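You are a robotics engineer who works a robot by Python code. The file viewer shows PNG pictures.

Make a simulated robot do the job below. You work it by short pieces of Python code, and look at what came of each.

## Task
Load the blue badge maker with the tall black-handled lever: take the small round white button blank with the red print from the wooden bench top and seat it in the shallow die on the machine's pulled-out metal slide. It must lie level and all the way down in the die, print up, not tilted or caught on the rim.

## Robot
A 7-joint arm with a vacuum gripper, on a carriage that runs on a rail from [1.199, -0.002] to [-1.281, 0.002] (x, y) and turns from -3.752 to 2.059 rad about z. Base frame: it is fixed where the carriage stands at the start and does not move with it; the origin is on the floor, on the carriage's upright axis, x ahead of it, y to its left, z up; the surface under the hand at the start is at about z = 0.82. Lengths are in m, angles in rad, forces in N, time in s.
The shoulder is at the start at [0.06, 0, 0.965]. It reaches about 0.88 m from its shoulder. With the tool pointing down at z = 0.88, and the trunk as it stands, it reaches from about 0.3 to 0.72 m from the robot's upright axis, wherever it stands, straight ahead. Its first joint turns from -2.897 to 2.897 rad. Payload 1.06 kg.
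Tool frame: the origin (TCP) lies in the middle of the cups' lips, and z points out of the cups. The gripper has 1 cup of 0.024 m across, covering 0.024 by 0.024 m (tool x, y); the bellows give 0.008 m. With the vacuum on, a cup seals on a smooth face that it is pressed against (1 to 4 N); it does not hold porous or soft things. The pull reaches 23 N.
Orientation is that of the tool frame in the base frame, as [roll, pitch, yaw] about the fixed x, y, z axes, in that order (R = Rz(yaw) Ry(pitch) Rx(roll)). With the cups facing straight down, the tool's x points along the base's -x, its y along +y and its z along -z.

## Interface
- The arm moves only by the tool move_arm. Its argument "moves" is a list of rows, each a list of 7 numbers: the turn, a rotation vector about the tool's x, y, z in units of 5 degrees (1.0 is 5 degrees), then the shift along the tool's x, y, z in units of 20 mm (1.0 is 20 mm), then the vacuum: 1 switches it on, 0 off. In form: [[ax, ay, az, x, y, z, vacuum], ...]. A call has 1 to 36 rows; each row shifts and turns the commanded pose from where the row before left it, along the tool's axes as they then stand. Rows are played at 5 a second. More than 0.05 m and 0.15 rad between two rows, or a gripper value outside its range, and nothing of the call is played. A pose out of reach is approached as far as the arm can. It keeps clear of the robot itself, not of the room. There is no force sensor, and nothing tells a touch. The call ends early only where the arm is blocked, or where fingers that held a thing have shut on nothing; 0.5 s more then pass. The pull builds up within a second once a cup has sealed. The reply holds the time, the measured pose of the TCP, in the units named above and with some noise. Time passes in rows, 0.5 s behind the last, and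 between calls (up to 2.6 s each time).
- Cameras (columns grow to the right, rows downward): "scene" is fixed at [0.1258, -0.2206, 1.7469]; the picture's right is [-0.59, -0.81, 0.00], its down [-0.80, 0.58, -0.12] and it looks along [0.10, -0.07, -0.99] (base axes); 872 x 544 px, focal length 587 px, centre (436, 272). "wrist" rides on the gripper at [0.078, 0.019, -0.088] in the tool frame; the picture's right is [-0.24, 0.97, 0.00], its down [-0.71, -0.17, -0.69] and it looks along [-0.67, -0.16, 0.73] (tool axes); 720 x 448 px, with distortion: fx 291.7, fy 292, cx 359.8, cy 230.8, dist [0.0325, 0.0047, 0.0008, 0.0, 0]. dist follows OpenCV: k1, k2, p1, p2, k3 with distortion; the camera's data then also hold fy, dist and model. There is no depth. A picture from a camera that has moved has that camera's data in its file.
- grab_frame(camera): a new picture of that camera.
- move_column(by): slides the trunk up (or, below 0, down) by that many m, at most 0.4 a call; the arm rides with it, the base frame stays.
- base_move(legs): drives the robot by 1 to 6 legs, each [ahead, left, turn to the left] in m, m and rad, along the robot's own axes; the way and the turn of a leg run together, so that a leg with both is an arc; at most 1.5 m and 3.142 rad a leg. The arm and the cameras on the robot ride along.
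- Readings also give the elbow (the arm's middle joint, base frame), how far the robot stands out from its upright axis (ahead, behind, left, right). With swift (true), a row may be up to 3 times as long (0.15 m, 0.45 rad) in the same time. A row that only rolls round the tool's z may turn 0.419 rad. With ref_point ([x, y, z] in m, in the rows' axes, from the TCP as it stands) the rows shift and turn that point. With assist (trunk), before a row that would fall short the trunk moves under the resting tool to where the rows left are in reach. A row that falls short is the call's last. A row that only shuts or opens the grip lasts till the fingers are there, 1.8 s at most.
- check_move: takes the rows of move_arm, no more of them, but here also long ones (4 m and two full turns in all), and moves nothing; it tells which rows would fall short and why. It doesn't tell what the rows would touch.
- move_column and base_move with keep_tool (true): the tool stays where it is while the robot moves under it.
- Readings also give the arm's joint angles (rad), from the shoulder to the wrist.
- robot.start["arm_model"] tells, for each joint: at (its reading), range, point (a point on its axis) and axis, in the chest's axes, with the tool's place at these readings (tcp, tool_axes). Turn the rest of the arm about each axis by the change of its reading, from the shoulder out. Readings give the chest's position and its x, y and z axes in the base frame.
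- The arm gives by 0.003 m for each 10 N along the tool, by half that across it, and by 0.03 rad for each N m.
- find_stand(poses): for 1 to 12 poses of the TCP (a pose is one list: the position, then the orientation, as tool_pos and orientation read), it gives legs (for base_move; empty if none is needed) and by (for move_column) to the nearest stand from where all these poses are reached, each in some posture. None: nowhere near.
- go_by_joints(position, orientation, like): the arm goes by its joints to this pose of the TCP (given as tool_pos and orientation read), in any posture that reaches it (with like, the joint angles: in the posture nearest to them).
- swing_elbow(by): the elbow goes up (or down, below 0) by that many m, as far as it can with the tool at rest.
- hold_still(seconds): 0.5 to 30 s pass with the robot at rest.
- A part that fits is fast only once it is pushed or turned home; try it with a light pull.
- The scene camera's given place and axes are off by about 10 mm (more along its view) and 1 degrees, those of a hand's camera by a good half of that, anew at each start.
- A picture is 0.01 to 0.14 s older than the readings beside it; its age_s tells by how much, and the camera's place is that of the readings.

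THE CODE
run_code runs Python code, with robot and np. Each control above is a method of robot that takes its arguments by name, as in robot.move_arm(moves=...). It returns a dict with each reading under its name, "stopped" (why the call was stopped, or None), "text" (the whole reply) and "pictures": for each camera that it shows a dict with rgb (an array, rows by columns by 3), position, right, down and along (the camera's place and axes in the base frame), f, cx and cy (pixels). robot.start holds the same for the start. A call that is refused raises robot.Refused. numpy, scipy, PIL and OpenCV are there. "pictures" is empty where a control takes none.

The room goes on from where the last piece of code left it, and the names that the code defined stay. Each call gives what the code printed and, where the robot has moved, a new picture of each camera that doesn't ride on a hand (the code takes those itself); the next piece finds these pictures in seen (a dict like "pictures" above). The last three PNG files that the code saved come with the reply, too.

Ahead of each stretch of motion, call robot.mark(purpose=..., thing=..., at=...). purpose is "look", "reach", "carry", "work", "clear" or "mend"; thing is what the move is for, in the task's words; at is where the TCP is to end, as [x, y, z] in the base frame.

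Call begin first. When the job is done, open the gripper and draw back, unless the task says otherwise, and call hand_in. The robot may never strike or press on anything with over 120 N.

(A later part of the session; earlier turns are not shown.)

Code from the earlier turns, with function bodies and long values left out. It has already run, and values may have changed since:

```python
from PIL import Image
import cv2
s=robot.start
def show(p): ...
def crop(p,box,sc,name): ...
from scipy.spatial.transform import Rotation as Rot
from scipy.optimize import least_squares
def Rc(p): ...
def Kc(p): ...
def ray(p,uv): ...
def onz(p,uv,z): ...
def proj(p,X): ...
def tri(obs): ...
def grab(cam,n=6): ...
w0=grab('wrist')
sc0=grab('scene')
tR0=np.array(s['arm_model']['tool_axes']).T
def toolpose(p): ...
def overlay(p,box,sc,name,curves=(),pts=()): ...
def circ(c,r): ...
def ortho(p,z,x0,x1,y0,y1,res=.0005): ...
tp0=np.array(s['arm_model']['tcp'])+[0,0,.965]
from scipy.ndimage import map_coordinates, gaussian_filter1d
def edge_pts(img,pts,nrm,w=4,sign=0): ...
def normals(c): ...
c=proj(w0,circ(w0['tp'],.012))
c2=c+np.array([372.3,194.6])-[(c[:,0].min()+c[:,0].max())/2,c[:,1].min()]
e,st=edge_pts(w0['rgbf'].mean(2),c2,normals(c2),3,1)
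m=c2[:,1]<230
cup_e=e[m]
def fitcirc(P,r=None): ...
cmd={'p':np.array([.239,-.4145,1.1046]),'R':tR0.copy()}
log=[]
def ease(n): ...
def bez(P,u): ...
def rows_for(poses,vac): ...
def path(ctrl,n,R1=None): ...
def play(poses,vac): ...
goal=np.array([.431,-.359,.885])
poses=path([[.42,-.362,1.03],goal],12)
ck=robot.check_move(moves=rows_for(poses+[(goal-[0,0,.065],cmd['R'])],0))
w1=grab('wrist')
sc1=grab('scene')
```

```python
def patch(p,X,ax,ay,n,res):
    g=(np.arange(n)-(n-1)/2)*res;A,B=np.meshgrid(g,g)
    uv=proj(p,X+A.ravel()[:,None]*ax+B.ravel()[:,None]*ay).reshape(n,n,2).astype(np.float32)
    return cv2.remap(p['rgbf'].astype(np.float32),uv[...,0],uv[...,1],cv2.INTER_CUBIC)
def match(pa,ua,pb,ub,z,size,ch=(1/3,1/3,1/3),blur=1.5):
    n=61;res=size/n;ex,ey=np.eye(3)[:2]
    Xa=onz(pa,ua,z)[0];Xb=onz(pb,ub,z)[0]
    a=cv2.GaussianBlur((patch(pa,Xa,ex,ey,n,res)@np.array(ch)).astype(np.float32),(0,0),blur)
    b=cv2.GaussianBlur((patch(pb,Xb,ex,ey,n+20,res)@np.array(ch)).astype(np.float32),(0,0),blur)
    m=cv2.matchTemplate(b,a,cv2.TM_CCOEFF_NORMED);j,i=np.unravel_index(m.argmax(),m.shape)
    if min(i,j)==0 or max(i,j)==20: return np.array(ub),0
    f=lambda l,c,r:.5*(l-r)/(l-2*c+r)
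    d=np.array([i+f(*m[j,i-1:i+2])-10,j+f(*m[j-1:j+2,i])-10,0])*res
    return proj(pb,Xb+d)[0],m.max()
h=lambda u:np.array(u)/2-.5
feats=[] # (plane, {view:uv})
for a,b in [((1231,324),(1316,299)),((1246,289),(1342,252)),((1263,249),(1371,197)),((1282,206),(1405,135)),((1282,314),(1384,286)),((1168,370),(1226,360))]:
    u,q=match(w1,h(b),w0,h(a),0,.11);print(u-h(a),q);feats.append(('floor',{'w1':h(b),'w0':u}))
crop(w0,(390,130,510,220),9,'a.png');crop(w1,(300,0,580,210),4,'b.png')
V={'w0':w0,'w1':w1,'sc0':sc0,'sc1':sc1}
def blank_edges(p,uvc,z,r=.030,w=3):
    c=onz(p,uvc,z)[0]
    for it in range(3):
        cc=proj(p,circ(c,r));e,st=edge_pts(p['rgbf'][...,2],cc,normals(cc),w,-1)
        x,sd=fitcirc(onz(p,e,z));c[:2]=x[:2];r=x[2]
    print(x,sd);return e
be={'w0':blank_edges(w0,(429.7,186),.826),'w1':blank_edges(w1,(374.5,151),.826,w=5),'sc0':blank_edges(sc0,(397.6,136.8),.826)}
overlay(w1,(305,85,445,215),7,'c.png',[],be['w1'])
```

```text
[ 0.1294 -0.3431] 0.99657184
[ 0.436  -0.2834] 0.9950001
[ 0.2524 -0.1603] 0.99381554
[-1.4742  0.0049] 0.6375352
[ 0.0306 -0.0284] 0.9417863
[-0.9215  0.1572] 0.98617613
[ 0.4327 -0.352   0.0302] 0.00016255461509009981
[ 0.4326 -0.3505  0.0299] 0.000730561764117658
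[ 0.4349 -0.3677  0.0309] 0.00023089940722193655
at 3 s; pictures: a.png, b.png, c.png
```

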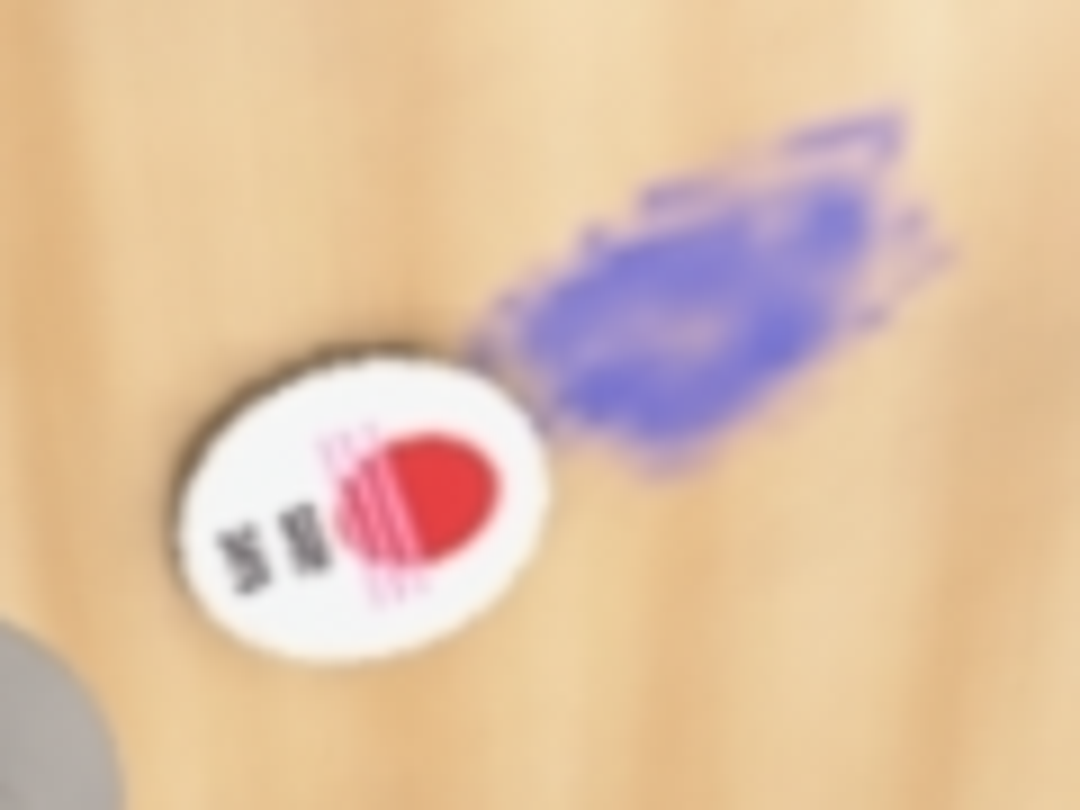

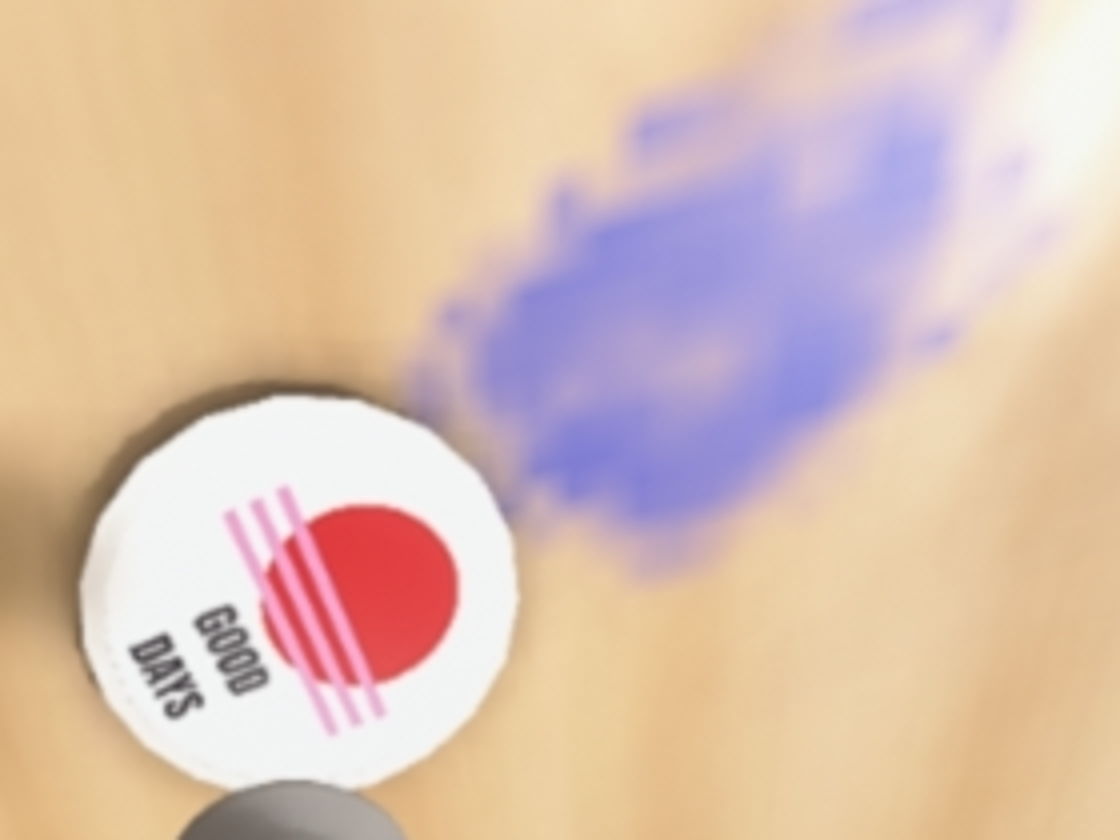

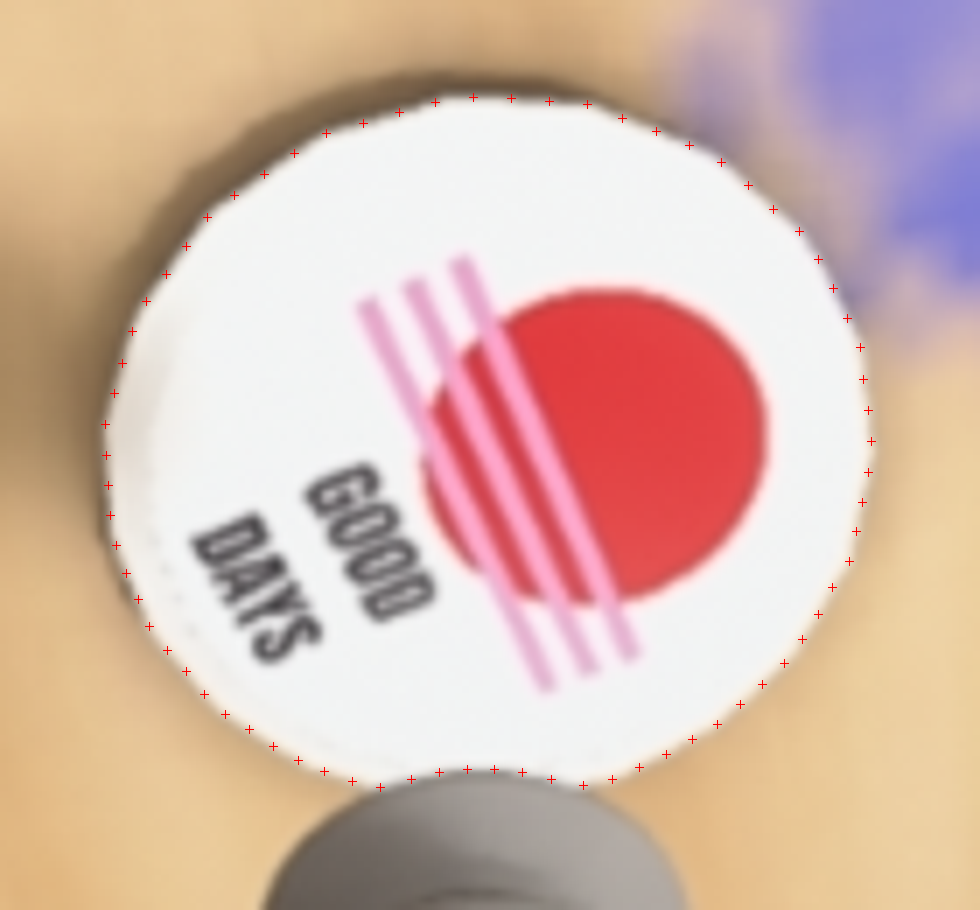

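```python
feats=[f for i,f in enumerate(feats) if i!=3]
def addf(kind,ref,uv,others,z,size,ch=(1/3,1/3,1/3),blur=2):
    d={ref:np.array(uv,float)};X=onz(V[ref],uv,z)[0]
    for o,off in others.items():
        u,q=match(V[ref],uv,V[o],proj(V[o],X+off)[0],z,size,ch,blur);print(kind,o,u,round(float(q),3))
        if q>.85:d[o]=u
    if len(d)>1: feats.append((kind,d))
oo={'w0':[0,-.0015,0],'sc0':[.002,-.017,0]}
addf('print','w1',(390,148),oo,.826,.032,(0,1,0))
addf('print','w1',(351,165),oo,.826,.02,(1,0,0),4)
addf('table','w1',(474,88),oo,.82,.04,(1,0,-1))
addf('table','w1',(505,60),oo,.82,.04,(1,0,-1))
feats.append(('free',{'w0':h((1065,647)),'w1':h((1099,704))}))
feats.append(('free',{'w0':h((1115,646)),'w1':h((1162,705))}))
feats.append(('free',{'w0':h((540,348)),'w1':h((197,572))}))
feats.append(('free',{'w0':h((523,388)),'w1':h((84,708))}))
feats.append(('free',{'w0':h((440,100)),'sc1':np.array([589.7,173.5])}))
cup_e=cup_e[cup_e[:,1]<226]
m=~((np.abs(be['w1'][:,0]-374)<14)&(be['w1'][:,1]>180));be['w1']=be['w1'][m]
def corr(p,x):
    q=dict(p);R=Rc(p)
    q['position']=p['position']+R@x[:3];R2=R@Rot.from_rotvec(x[3:6]).as_matrix();q['right'],q['down'],q['along']=R2.T;return q
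axis_px=np.array([(300+(283+604)/12-.5,150+555/6-.5),(300+(306+603)/12-.5,150+760/6-.5),(300+(305+623)/12-.5,150+940/6-.5),h(((583+964)/2,885))])
def BA(verbose=True):
    zs={'floor':0,'table':.82,'print':.826}
    X0=[onz(V[list(d)[0]],list(d.values())[0],zs[k])[0] if k in zs else (tri([(V[v],u) for v,u in d.items()])[0] if 'sc1' not in d else onz(sc1,d['sc1'],.84)[0]) for k,d in feats]
    wn=[v for v in V if v[0]=='w'];nw=len(wn)
    def cams(x):
        return {v:corr(V[v],x[:6]+x[14+6*wn.index(v):20+6*wn.index(v)] if v[0]=='w' else x[6:12]) for v in V}
    def res(x):
        C=cams(x);X=x[14+6*nw:].reshape(-1,3)
        r=[x[:3]/.005,x[3:6]/.01,x[6:9]/[.01,.01,.02],x[9:12]/.017,(x[14:14+6*nw].reshape(-1,6)/[.0005,.0005,.0005,.001,.001,.001]).ravel()]
        for (k,d),P in zip(feats,X):
            for v,u in d.items(): r.append((proj(C[v],P)[0]-u)/(.7 if k=='free' else .35))
            if k=='floor':r.append([(P[2]-.004)/.005])
            if k=='table':r.append([(P[2]-x[12])/.0003])
            if k=='print':r.append([(P[2]-x[13])/.0003])
        r.append((np.linalg.norm(onz(C['w0'],cup_e[::3],w0['tp'][2]+.0003)[:,:2]-w0['tp'][:2],axis=1)-.012)/.0003)
        for d in ray(C['w0'],axis_px):
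            n=np.cross(d,[0,0,1]);n/=np.linalg.norm(n);r.append([n@(w0['tp']-C['w0']['position'])/.0003])
        return np.concatenate(r)
    f=least_squares(res,np.r_[np.zeros(12),.82,.826,np.zeros(6*nw),np.ravel(X0)],loss='soft_l1',x_scale=.001)
    sd=np.sqrt(np.diag(np.linalg.inv(f.jac.T@f.jac)))
    print('x',f.x[:14],'\nsd',sd[:14],'rms',np.sqrt(np.mean(f.fun**2)),np.abs(f.fun).max())
    if verbose: print(f.x[14+6*nw:].reshape(-1,3))
    return f.x,cams(f.x)
xb,C=BA()
for v in be: print(v,fitcirc(onz(C[v],be[v],xb[13]-.001)))
print(w1['tp'])
```

```text
print w0 [436.1558 184.7923] 0.989
print sc0 [393.8243 141.2094] 0.994
print w0 [420.774  190.4625] 0.982
print sc0 [403.6515 130.2975] 0.974
table w0 [466.5124 165.6787] 0.978
table sc0 [378.5188 167.5949] 0.981
table w0 [476.0644 158.3752] 0.984
table sc0 [375.1676 176.7   ] 0.982
x [-0.0055  0.0031  0.0048  0.0013  0.0046  0.0015 -0.0034 -0.0004  0.0142 -0.0039 -0.0122  0.017   0.819   0.8246] 
sd [0.0004 0.0005 0.0012 0.0037 0.0029 0.0064 0.0098 0.0085 0.0065 0.0091 0.0104 0.0104 0.0019 0.0025] rms 14.661295852892879 117.31682301367805
[[ 1.1042  0.5532  0.0041]
 [ 1.0188  0.5548  0.0044]
 [ 0.9304  0.5541  0.0044]
 [ 1.105   0.6485  0.0043]
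 [ 1.2076  0.4512  0.0034]
 [ 0.4346 -0.3469  0.8246]
 [ 0.4396 -0.3702  0.8246]
 [ 0.4162 -0.3021  0.819 ]
 [ 0.4074 -0.289   0.819 ]
 [ 1.6564  0.1164  0.4403]
 [ 1.6542  0.2212  0.4519]
 [ 0.5488 -0.6831  0.7726]
 [ 0.5485 -0.6823  0.8459]
 [ 0.2038 -0.5591  0.8356]]
w0 (array([ 0.4375, -0.3563,  0.0303]), np.float64(0.00017736261896413282))
w1 (array([ 0.4373, -0.3563,  0.0301]), np.float64(0.00011478350043015049))
sc0 (array([ 0.4372, -0.3564,  0.0305]), np.float64(0.00021551981160985504))
[ 0.4304 -0.3581  0.8851]
at 3 s; pictures: none, as the robot has not moved
```

```python
feats[-3][1]['w0']=h((615,480));feats[-2][1]['w0']=h((607,524))
xb,C=BA()
for v in be: print(v,fitcirc(onz(C[v],be[v],xb[13]-.001)))
print(w1['tp'])
for z in (0.84,0.85,0.86):
    P=onz(C['sc1'],np.array([(243,484),(590,233),(838,563),(503,812)])/10+[469.5,229.5],z);print(P,P.mean(0),np.linalg.norm(P-np.roll(P,1,0),axis=1))
Image.fromarray(ortho(C['sc1'],.85,0.0,.26,-.68,-.24,.0004)).save('o.png')
Image.fromarray(ortho(C['w1'],xb[13],.39,.48,-.40,-.31,.0001)).save('o2.png')
crop(w0,(0,0,320,90),4,'a.png')
```

```text
x [-0.0054  0.0032  0.0047  0.0018  0.0042  0.0017 -0.0034 -0.0003  0.0122 -0.004  -0.0121  0.016   0.8185  0.8238] 
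sd [0.0004 0.0005 0.0012 0.0037 0.0028 0.0064 0.0097 0.0085 0.0064 0.0091 0.0103 0.0102 0.0019 0.0024] rms 0.25616632093986835 1.1288459122210615
[[ 1.1036  0.5524  0.0041]
 [ 1.0183  0.5541  0.0044]
 [ 0.93    0.5536  0.0043]
 [ 1.1044  0.6476  0.0043]
 [ 1.2068  0.4503  0.0035]
 [ 0.435  -0.3469  0.8238]
 [ 0.4401 -0.3703  0.8238]
 [ 0.4164 -0.302   0.8185]
 [ 0.4076 -0.2888  0.8185]
 [ 1.6488  0.1133  0.4429]
 [ 1.6472  0.2177  0.4542]
 [ 0.4835 -0.5681  0.8406]
 [ 0.4838 -0.5684  0.8885]
 [ 0.2046 -0.5638  0.8248]]
w0 (array([ 0.4378, -0.3563,  0.0303]), np.float64(0.00017640333068082267))
w1 (array([ 0.4377, -0.3564,  0.0303]), np.float64(0.00011436979795793922))
sc0 (array([ 0.4376, -0.3565,  0.0306]), np.float64(0.00021611052664218265))
[ 0.4304 -0.3581  0.8851]
[[ 0.1627 -0.3388  0.84  ]
 [ 0.1616 -0.4051  0.84  ]
 [ 0.0987 -0.404   0.84  ]
 [ 0.0993 -0.3399  0.84  ]] [ 0.1306 -0.372   0.84  ] [0.0635 0.0662 0.0629 0.0641]
[[ 0.1624 -0.3375  0.85  ]
 [ 0.1613 -0.403   0.85  ]
 [ 0.0991 -0.402   0.85  ]
 [ 0.0996 -0.3386  0.85  ]] [ 0.1306 -0.3703  0.85  ] [0.0628 0.0655 0.0622 0.0634]
[[ 0.162  -0.3361  0.86  ]
 [ 0.1609 -0.4009  0.86  ]
 [ 0.0994 -0.3999  0.86  ]
 [ 0.0999 -0.3372  0.86  ]] [ 0.1306 -0.3685  0.86  ] [0.0621 0.0648 0.0615 0.0627]
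at 3 s; pictures: o.png, o2.png, a.png
```

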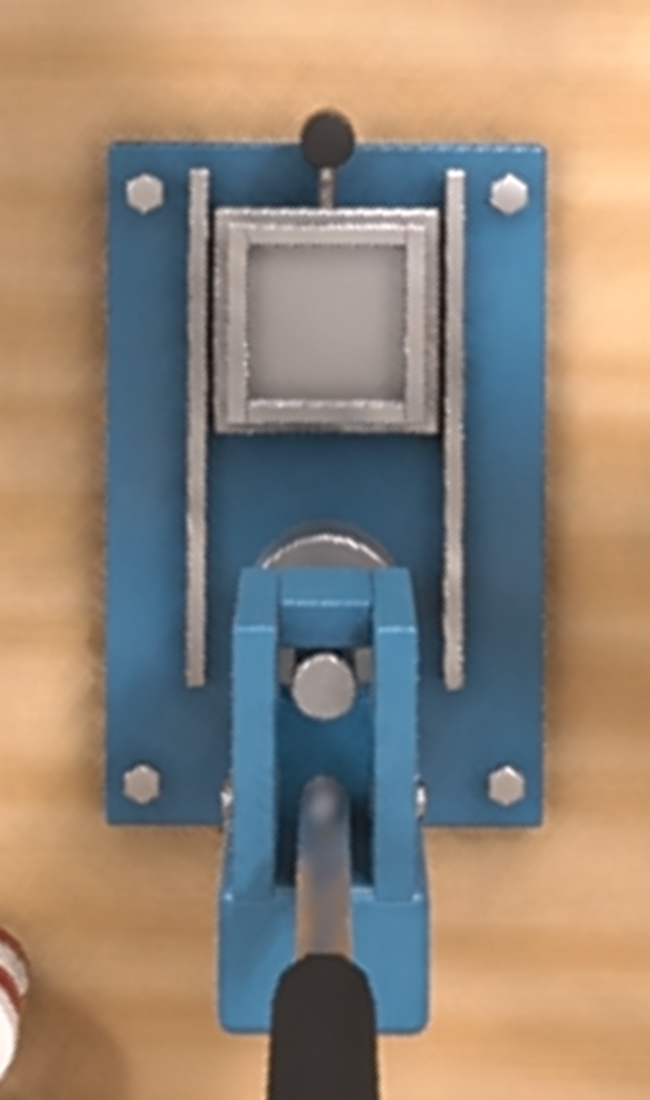

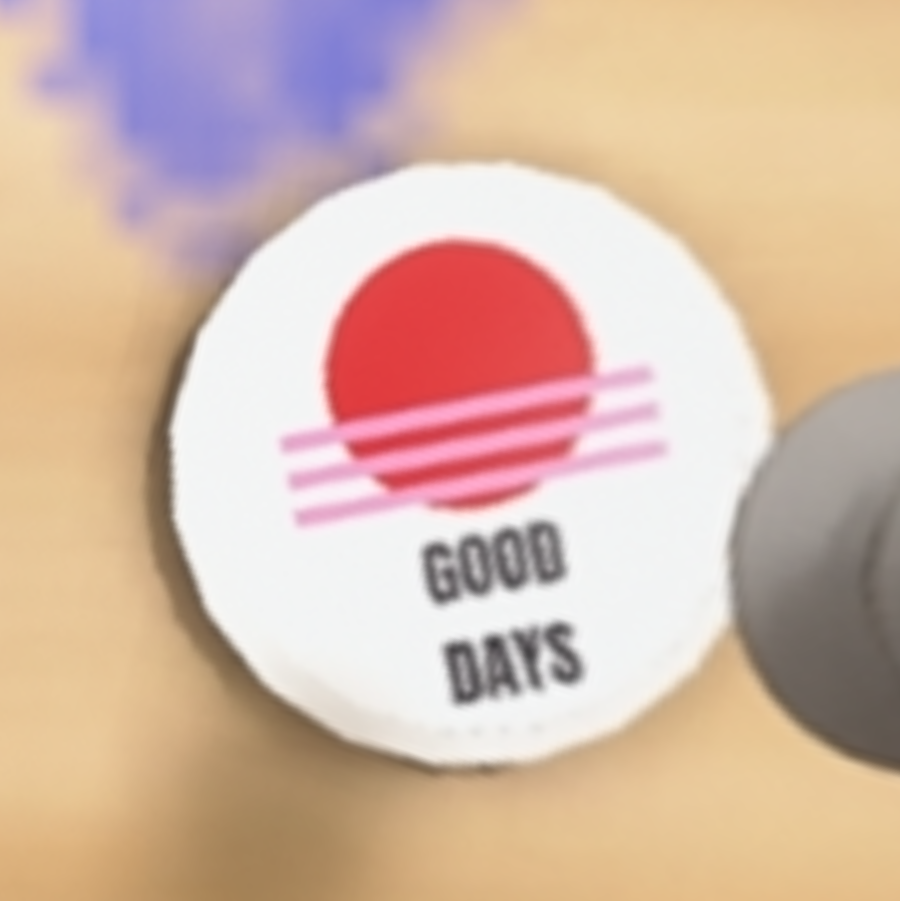

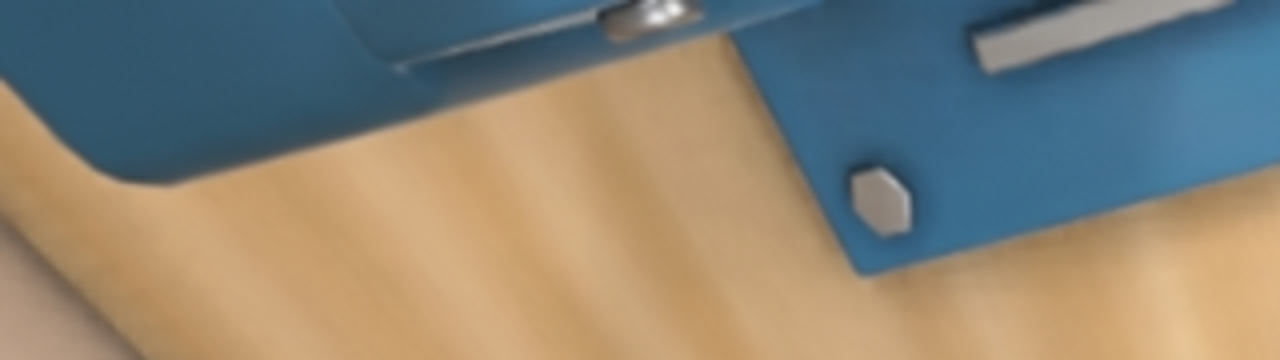

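```python
print('column top',tri([(C['sc1'],np.array((812,180))/4+[449.5,109.5]),(C['w0'],np.array((130,180))/4-.5))]))
print('cheek top',tri([(C['sc1'],np.array((707,258))/4+[449.5,109.5]),(C['w0'],np.array((400,70))/4-.5))]))
g=cmd['p']+(np.array([.4375,-.3563,.8200])-w1['tp'])
robot.mark(purpose='reach',thing='white button blank with the red print',at=[float(v) for v in g])
poses=path([g+[0,0,.035],g+[0,0,.012],g],8)
poses+= [poses[-1]]*2
r=play(poses,[0]*7+[1]*3)
w2=grab('wrist');w2['tp'],w2['tR']=toolpose(w2);print(w2['tp'],w2['tR'])
crop(w2,(0,0,720,448),2,'w2.png');crop(w2,(270,120,480,320),5,'a.png')
```

```text
Traceback (most recent call last):
  File "code11", line 1
    print('column top',tri([(C['sc1'],np.array((812,180))/4+[449.5,109.5]),(C['w0'],np.array((130,180))/4-.5))]))
                                                                                                             ^
SyntaxError: closing parenthesis ')' does not match opening parenthesis '['
at 3 s; pictures: none, as the robot has not moved
```

```python
print('column top',tri([(C['sc1'],np.array((812,180))/4+[449.5,109.5]),(C['w0'],np.array((130,180))/4-.5)]))
print('cheek top',tri([(C['sc1'],np.array((707,258))/4+[449.5,109.5]),(C['w0'],np.array((400,70))/4-.5)]))
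g=cmd['p']+(np.array([.4375,-.3563,.8200])-w1['tp'])
robot.mark(purpose='reach',thing='white button blank with the red print',at=[float(v) for v in g])
poses=path([g+[0,0,.035],g+[0,0,.012],g],8)
poses+= [poses[-1]]*2
r=play(poses,[0]*7+[1]*3)
w2=grab('wrist');w2['tp'],w2['tR']=toolpose(w2);print(w2['tp'],w2['tR'])
crop(w2,(0,0,720,448),2,'w2.png');crop(w2,(270,120,480,320),5,'a.png')
```

```text
column top (array([ 0.1622, -0.5733,  1.0087]), [array([-0.5178, -0.8875]), array([-2.2954, -3.1445])])
cheek top (array([ 0.1608, -0.5293,  1.0115]), [array([0.0447, 0.1093]), array([0.176 , 0.3971])])
time_s: 5.0
tool_pos: [0.4368, -0.3583, 0.8216]
orientation: [3.141, 0.001, 3.141]
joint angles: [0.792, 0.637, 0.047, 1.613, -0.035, 0.892, -0.733]
elbow: [0.2187, -0.1597, 1.2081]
joints allow a turn about the tool's z of: [4.363, -2.967]
trunk travel left (down, up): [-0.372, 0.218]
robot x, y, heading: [0.0007, -0.0001, -0.005]
stands out: [1.409, 1.491, 0.219, 0.415]
chest position: [0.0003, -0.0008, 0.9648]
chest axes: [[1.0, 0.0, 0.0002], [0.0, 1.0, -0.0002], [-0.0002, 0.0002, 1.0]] 
stopped None cmd [ 0.4381 -0.3572  0.8199]
[ 0.4378 -0.3578  0.8208] [[-1.     -0.0004  0.0011]
 [-0.0004  1.      0.0009]
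 [-0.0011  0.0009 -1.    ]]
at 5 s; pictures: scene, w2.png, a.png
```

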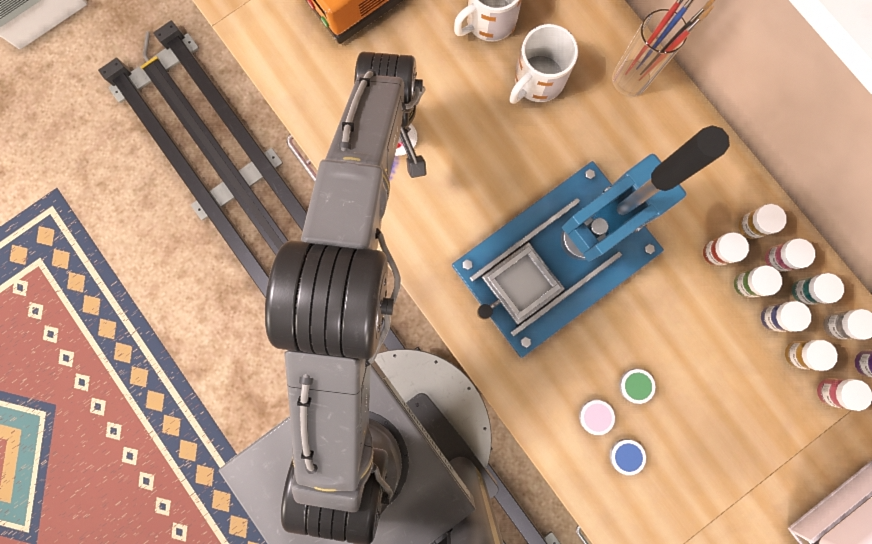

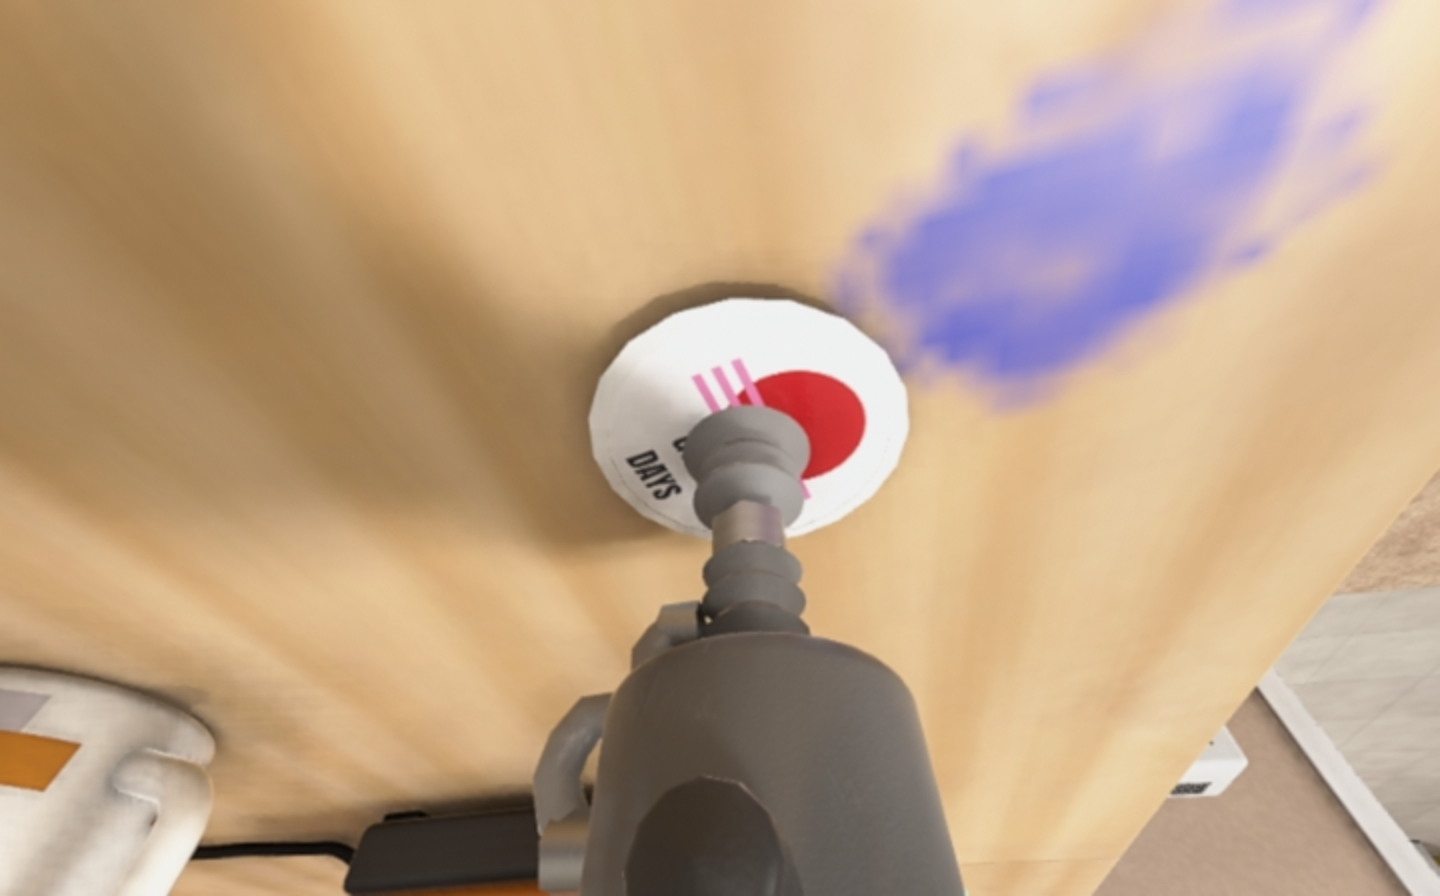

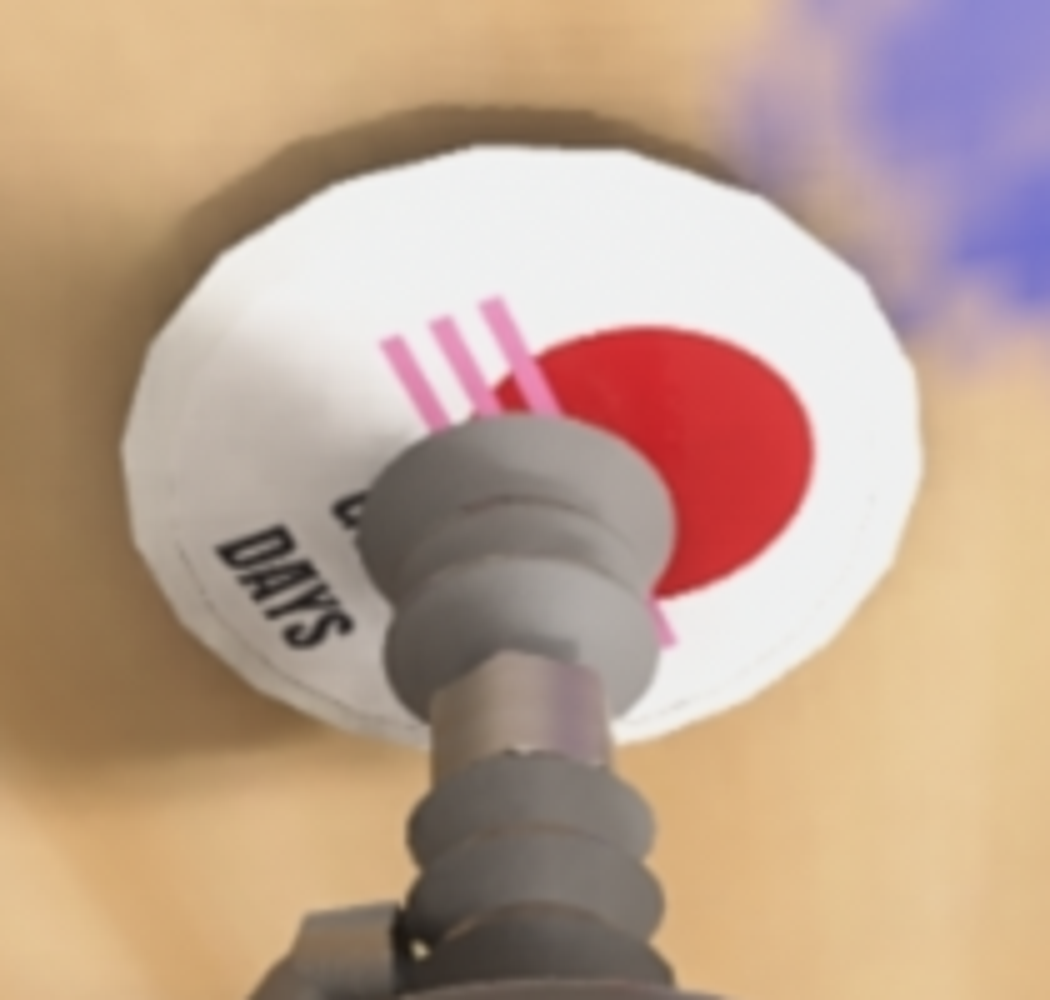

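```python
V['w2']=w2
def cup_lift(p,xw):
    q=corr(p,xw);base=onz(corr(w0,xw),cup_e,w0['tp'][2]);x0,_=fitcirc(base);o=x0[:2]-w0['tp'][:2]
    img=p['rgbf'][...,0];best=[]
    for dz in np.arange(-.002,.0095,.0001):
        cc=proj(q,circ(p['tp']+[*o,dz],x0[2]));n=normals(cc);m=n[:,1]<-.5
        f=lambda a:map_coordinates(img,[a[m,1],a[m,0]],order=1)
        best.append((np.mean(np.abs(f(cc+.8*n)-f(cc-.8*n))),dz))
    return max(best)
print(cup_lift(w0,xb[:6]),cup_lift(w1,xb[:6]),cup_lift(w2,xb[:6]))
hov=np.array([.143,-.367,.955])
fake=dict(C['w1']);fake['position']=C['w1']['position']-w1['tp']+hov
print(proj(fake,[[.162,-.338,.85],[.161,-.402,.85],[.099,-.402,.85],[.099,-.338,.85]]))
p0=cmd['p']
poses=path([p0+[0,0,.12],[.28,-.355,.98],hov],16)
ck=robot.check_move(moves=rows_for(poses+[(np.array([.1306,-.37,.835]),cmd['R'])],1));print(ck['text'])
print(np.round([np.linalg.norm(r_[3:6])*.02 for r_ in rows_for(poses,1)],3))
```

```text
(np.float64(54.08057633008513), np.float64(8.673617379884035e-19)) (np.float64(61.0144022722505), np.float64(8.673617379884035e-19)) (np.float64(32.456226295961066), np.float64(0.004500000000000003))
[[414.3873 130.4794]
 [323.9771 149.754 ]
 [288.9315  50.57  ]
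 [402.047   17.3207]]
every row is in reach
[0.004 0.011 0.016 0.02  0.024 0.027 0.03  0.033 0.035 0.035 0.034 0.031 0.027 0.021 0.013 0.005]
at 5 s; pictures: scene
```

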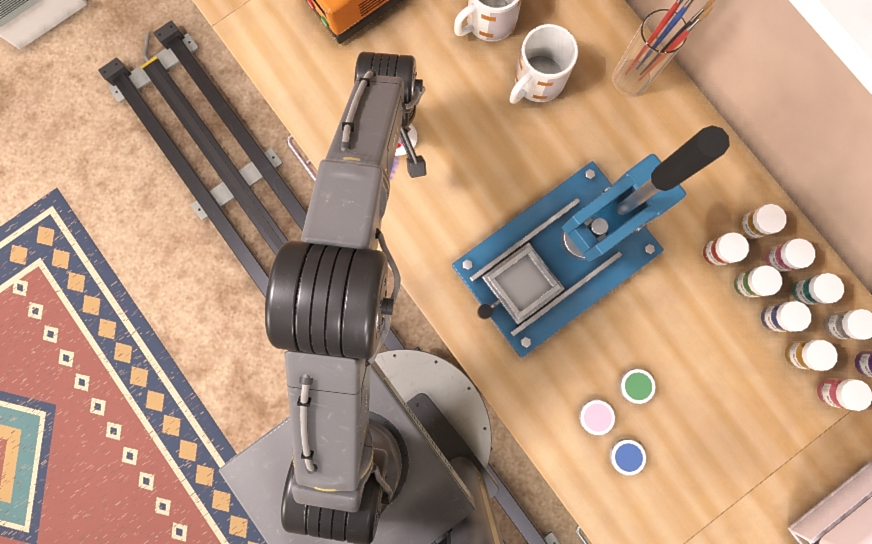

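```python
hov=np.array([.143,-.367,.948])
robot.mark(purpose='carry',thing='white button blank to the die on the slide',at=[.1306,-.370,.85])
p0=cmd['p'].copy()
r=play(path([p0+[0,0,.02],p0+[-.004,0,.035]],4),1)
w3=grab('wrist',1);w3['tp'],w3['tR']=toolpose(w3)
px=w3['rgb'][200:208,412:422].mean((0,1));print(px)
held=px[0]>150 and px[1]<90
crop(w3,(270,120,480,320),5,'a.png')
if held:
    r=play(path([[.42,-.357,.945],[.27,-.357,.975],hov],15),1)
    w4=grab('wrist');w4['tp'],w4['tR']=toolpose(w4);print(w4['tp'],w4['tR'],cup_lift(w4,xb[:6]))
    crop(w4,(0,0,720,448),2,'w4.png');crop(w4,(240,0,480,280),4,'b.png')
```

```text
time_s: 6.3
tool_pos: [0.4334, -0.3581, 0.8555]
orientation: [3.141, 0.001, 3.141]
joint angles: [0.799, 0.576, 0.047, 1.607, -0.031, 0.96, -0.742]
elbow: [0.2071, -0.1493, 1.2232]
joints allow a turn about the tool's z of: [4.363, -2.967]
trunk travel left (down, up): [-0.372, 0.218]
robot x, y, heading: [0.0007, -0.0001, -0.005]
stands out: [1.409, 1.491, 0.218, 0.414]
chest position: [0.0004, -0.0009, 0.9648]
chest axes: [[1.0, 0.0, 0.0], [0.0, 1.0, 0.0], [0.0, 0.0, 1.0]] 
stopped None cmd [ 0.4341 -0.3572  0.8549]
[185.5125  46.475   48.05  ]
time_s: 9.7
tool_pos: [0.1419, -0.3671, 0.9486]
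orientation: [3.141, 0.001, 3.141]
joint angles: [1.169, 0.066, -0.188, 2.042, 0.014, 1.033, -1.365]
elbow: [0.078, -0.0564, 1.291]
joints allow a turn about the tool's z of: [4.363, -1.571]
trunk travel left (down, up): [-0.372, 0.218]
robot x, y, heading: [0.0007, -0.0001, -0.005]
stands out: [1.409, 1.491, 0.219, 0.416]
chest position: [0.0004, -0.001, 0.9648]
chest axes: [[1.0, 0.0, 0.0], [0.0, 1.0, 0.0001], [0.0, -0.0001, 1.0]] 
stopped None cmd [ 0.143 -0.367  0.948]
[ 0.1416 -0.3662  0.948 ] [[-1.     -0.001  -0.0009]
 [-0.001   1.      0.0007]
 [ 0.0009  0.0007 -1.    ]] (np.float64(33.391106148295584), np.float64(0.0030000000000000027))
at 10 s; pictures: scene, a.png, w4.png, b.png
```

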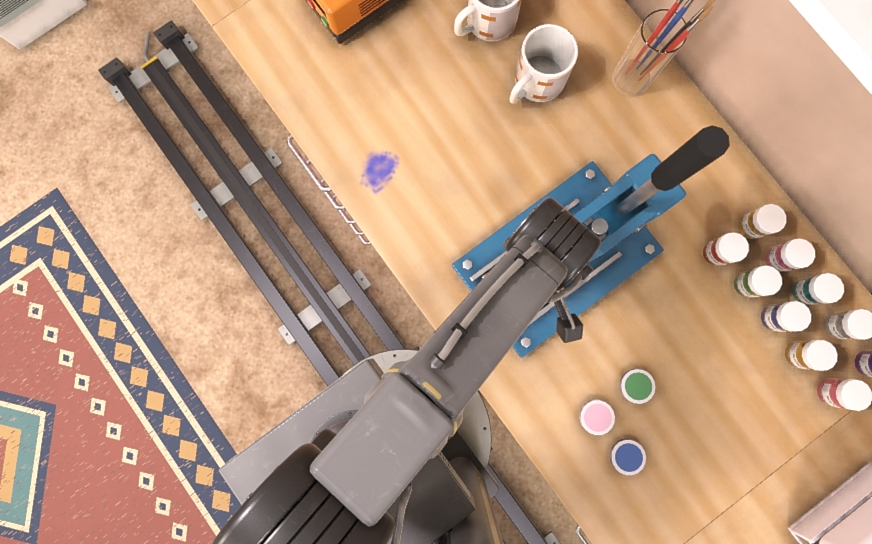

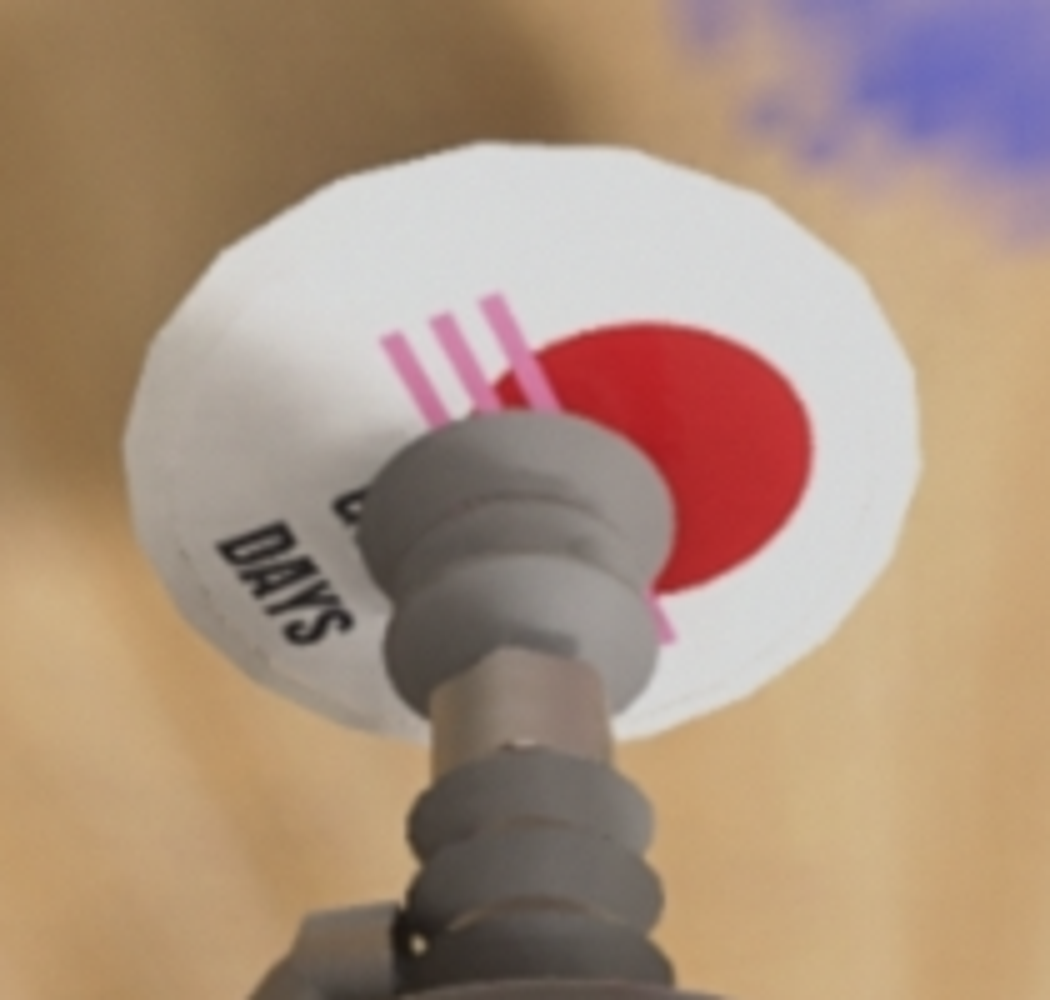

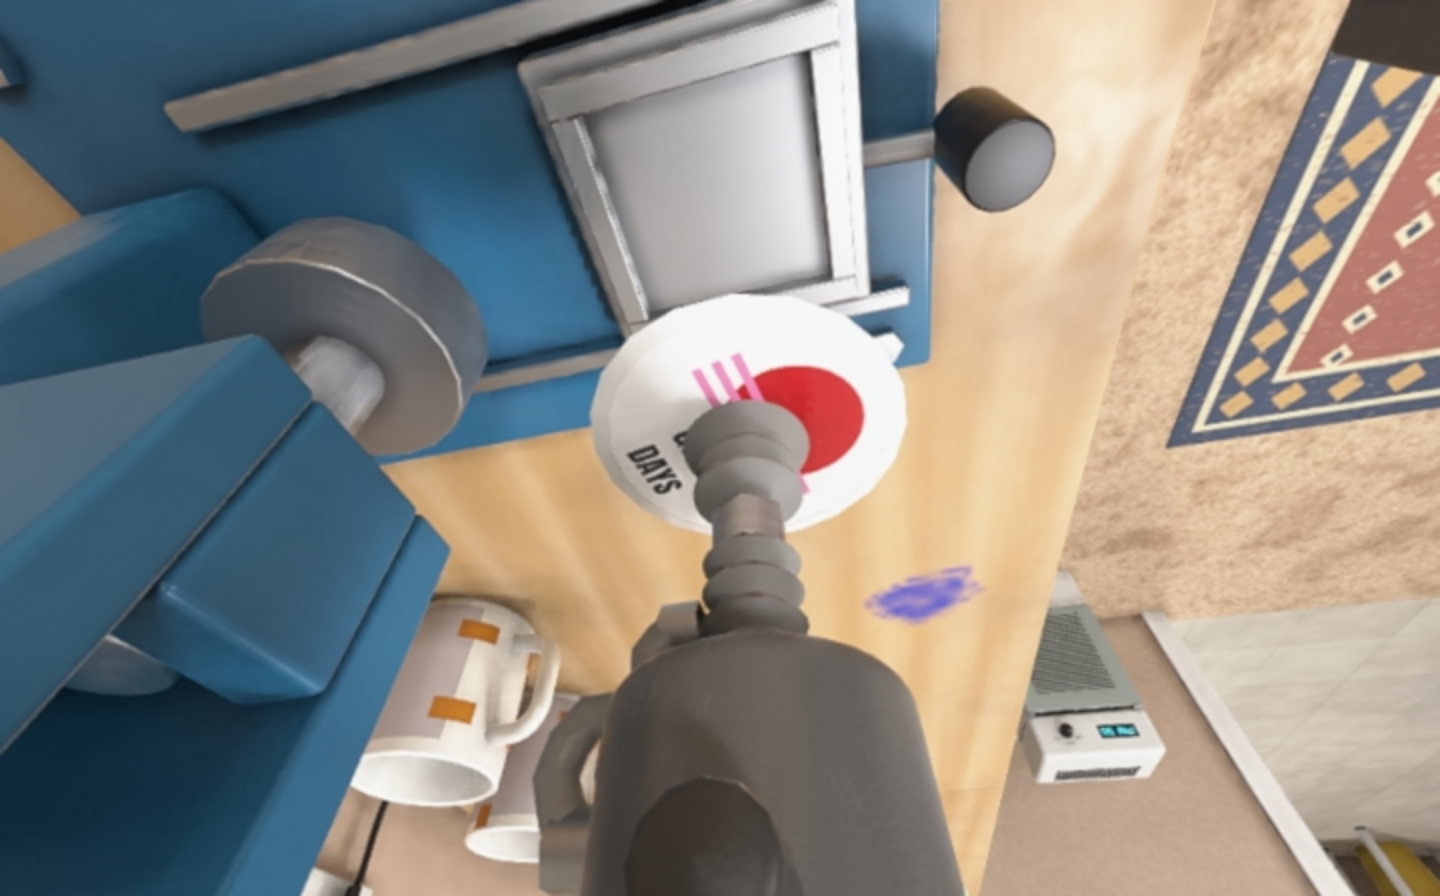

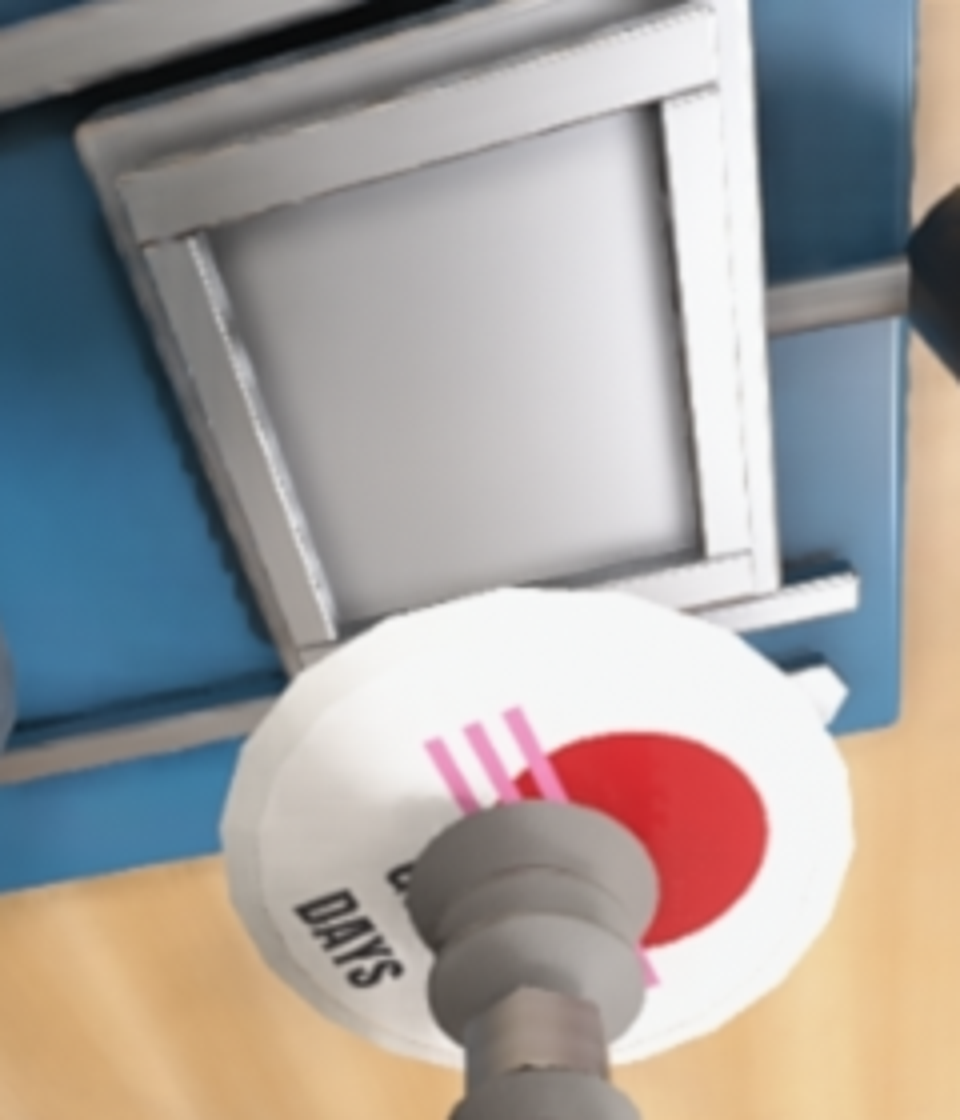

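```python
V['w4']=w4
Cx=lambda v:corr(V[v],xb[:6] if v[0]=='w' else xb[6:12])
for k,d in feats:
    if k in('floor','table'):
        z={'floor':.004,'table':xb[12]}[k];X=onz(Cx('w1'),d['w1'],z)[0]
        for o in (['w4'] if k=='floor' else ['w2','w4']):
            u0=proj(Cx(o),X)[0]
            u,q=match(Cx('w1'),d['w1'],Cx(o),u0,z,.11 if k=='floor' else .04,(1/3,)*3 if k=='floor' else (1,0,-1),2);print(k,o,u-u0,q)
            if q>.9:d[o]=u
fr=[d for k,d in feats if k=='free']
fr[0]['w4']=h((1067,731));fr[1]['w4']=h((1118,731))
feats.append(('free',{'w0':h((540,348)),'w4':h((479,631))}));feats.append(('free',{'w0':h((523,388)),'w4':h((452,710))}))
b4=lambda u:np.array(u)/4+[239.5,-.5]
s10=lambda u:np.array(u)/10+[469.5,229.5]
s4=lambda u:np.array(u)/4+[449.5,109.5]
# stripe ends, blank on the bench
for a,b in [((366,300),(391,338)),((413,279),(441,318)),((459,257),(491,298))]:
    feats.append(('print',{'w1':np.array(a)/7+[304.5,84.5],'w2':np.array(b)/5+[269.5,119.5]}))
die4=b4([(706,559),(333,638),(195,234),(662,100)])
for a,b in zip([(243,484),(587,234),(836,563),(503,812)],die4): feats.append(('free',{'sc1':s10(a),'w4':b}))
feats.append(('free',{'sc1':s4((684,573)),'w4':h((174,118))}))
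feats.append(('free',{'sc1':s4((85,679)),'w4':b4((857,590))}))
feats.append(('free',{'sc1':s4((553,605)),'w4':h((255,335))}))
feats.append(('free',{'sc1':s4((448,470)),'w4':h((450,548))}))
xb,C=BA()
for z in (.84,.845,.85,.855):
    P=onz(C['w4'],die4,z);print(z,P.mean(0),np.linalg.norm(P-np.roll(P,1,0),axis=1))
Image.fromarray(ortho(C['w4'],.848,.075,.185,-.425,-.315,.0001)).save('o.png')
Image.fromarray(ortho(C['w4'],w4['tp'][2]+.003,w4['tp'][0]-.04,w4['tp'][0]+.04,w4['tp'][1]-.04,w4['tp'][1]+.04,.0001)).save('o2.png')
```

```text
floor w4 [ 0.0459 -0.7775] 0.9907814
floor w4 [ 0.0315 -0.6731] 0.9943684
floor w4 [ 0.0193 -0.6695] 0.99385595
floor w4 [ 0.0384 -0.6434] 0.95012915
floor w4 [ 0.3015 -0.6805] 0.9883323
table w2 [-3.7785  0.0917] 0.9890665
table w4 [-0.453  -1.2621] 0.96098113
table w2 [-5.2718  0.3898] 0.99283814
table w4 [-1.0736 -1.1295] 0.9763427
x [-0.0052  0.0032  0.0047 -0.0001  0.004  -0.0017 -0.0012  0.0038  0.014   0.0007 -0.0144  0.0155  0.8177  0.823 ] 
sd [0.0005 0.0004 0.0012 0.0024 0.0022 0.0038 0.0067 0.0079 0.0031 0.0085 0.0075 0.0039 0.0013 0.0014] rms 0.29909926883093996 1.6605008871980003
[[ 1.1012  0.5507  0.0033]
 [ 1.0158  0.552   0.0038]
 [ 0.9276  0.5511  0.0038]
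 [ 1.1013  0.6453  0.004 ]
 [ 1.2048  0.4494  0.003 ]
 [ 0.4356 -0.3472  0.823 ]
 [ 0.4408 -0.3706  0.823 ]
 [ 0.4168 -0.3021  0.8177]
 [ 0.4078 -0.289   0.8178]
 [ 1.6434  0.1138  0.4452]
 [ 1.6508  0.2218  0.4515]
 [ 0.4844 -0.5684  0.841 ]
 [ 0.4847 -0.5686  0.889 ]
 [ 0.2032 -0.5564  0.8437]
 [ 0.3505 -0.5738  0.8401]
 [ 0.3489 -0.5726  0.8896]
 [ 0.4201 -0.3622  0.823 ]
 [ 0.4193 -0.3584  0.823 ]
 [ 0.4185 -0.3547  0.823 ]
 [ 0.1627 -0.3375  0.853 ]
 [ 0.1615 -0.4015  0.8542]
 [ 0.0999 -0.4007  0.8532]
 [ 0.0995 -0.3373  0.8555]
 [ 0.0782 -0.5181  0.8378]
 [ 0.1829 -0.3102  0.8379]
 [ 0.1009 -0.4393  0.9491]
 [ 0.1588 -0.4395  0.9485]]
0.84 [ 0.1357 -0.3704  0.84  ] [0.0674 0.0689 0.0667 0.0682]
0.845 [ 0.1339 -0.37    0.845 ] [0.0656 0.0671 0.065  0.0665]
0.85 [ 0.1322 -0.3696  0.85  ] [0.0639 0.0653 0.0633 0.0647]
0.855 [ 0.1305 -0.3691  0.855 ] [0.0622 0.0636 0.0616 0.0629]
at 10 s; pictures: o.png, o2.png
```

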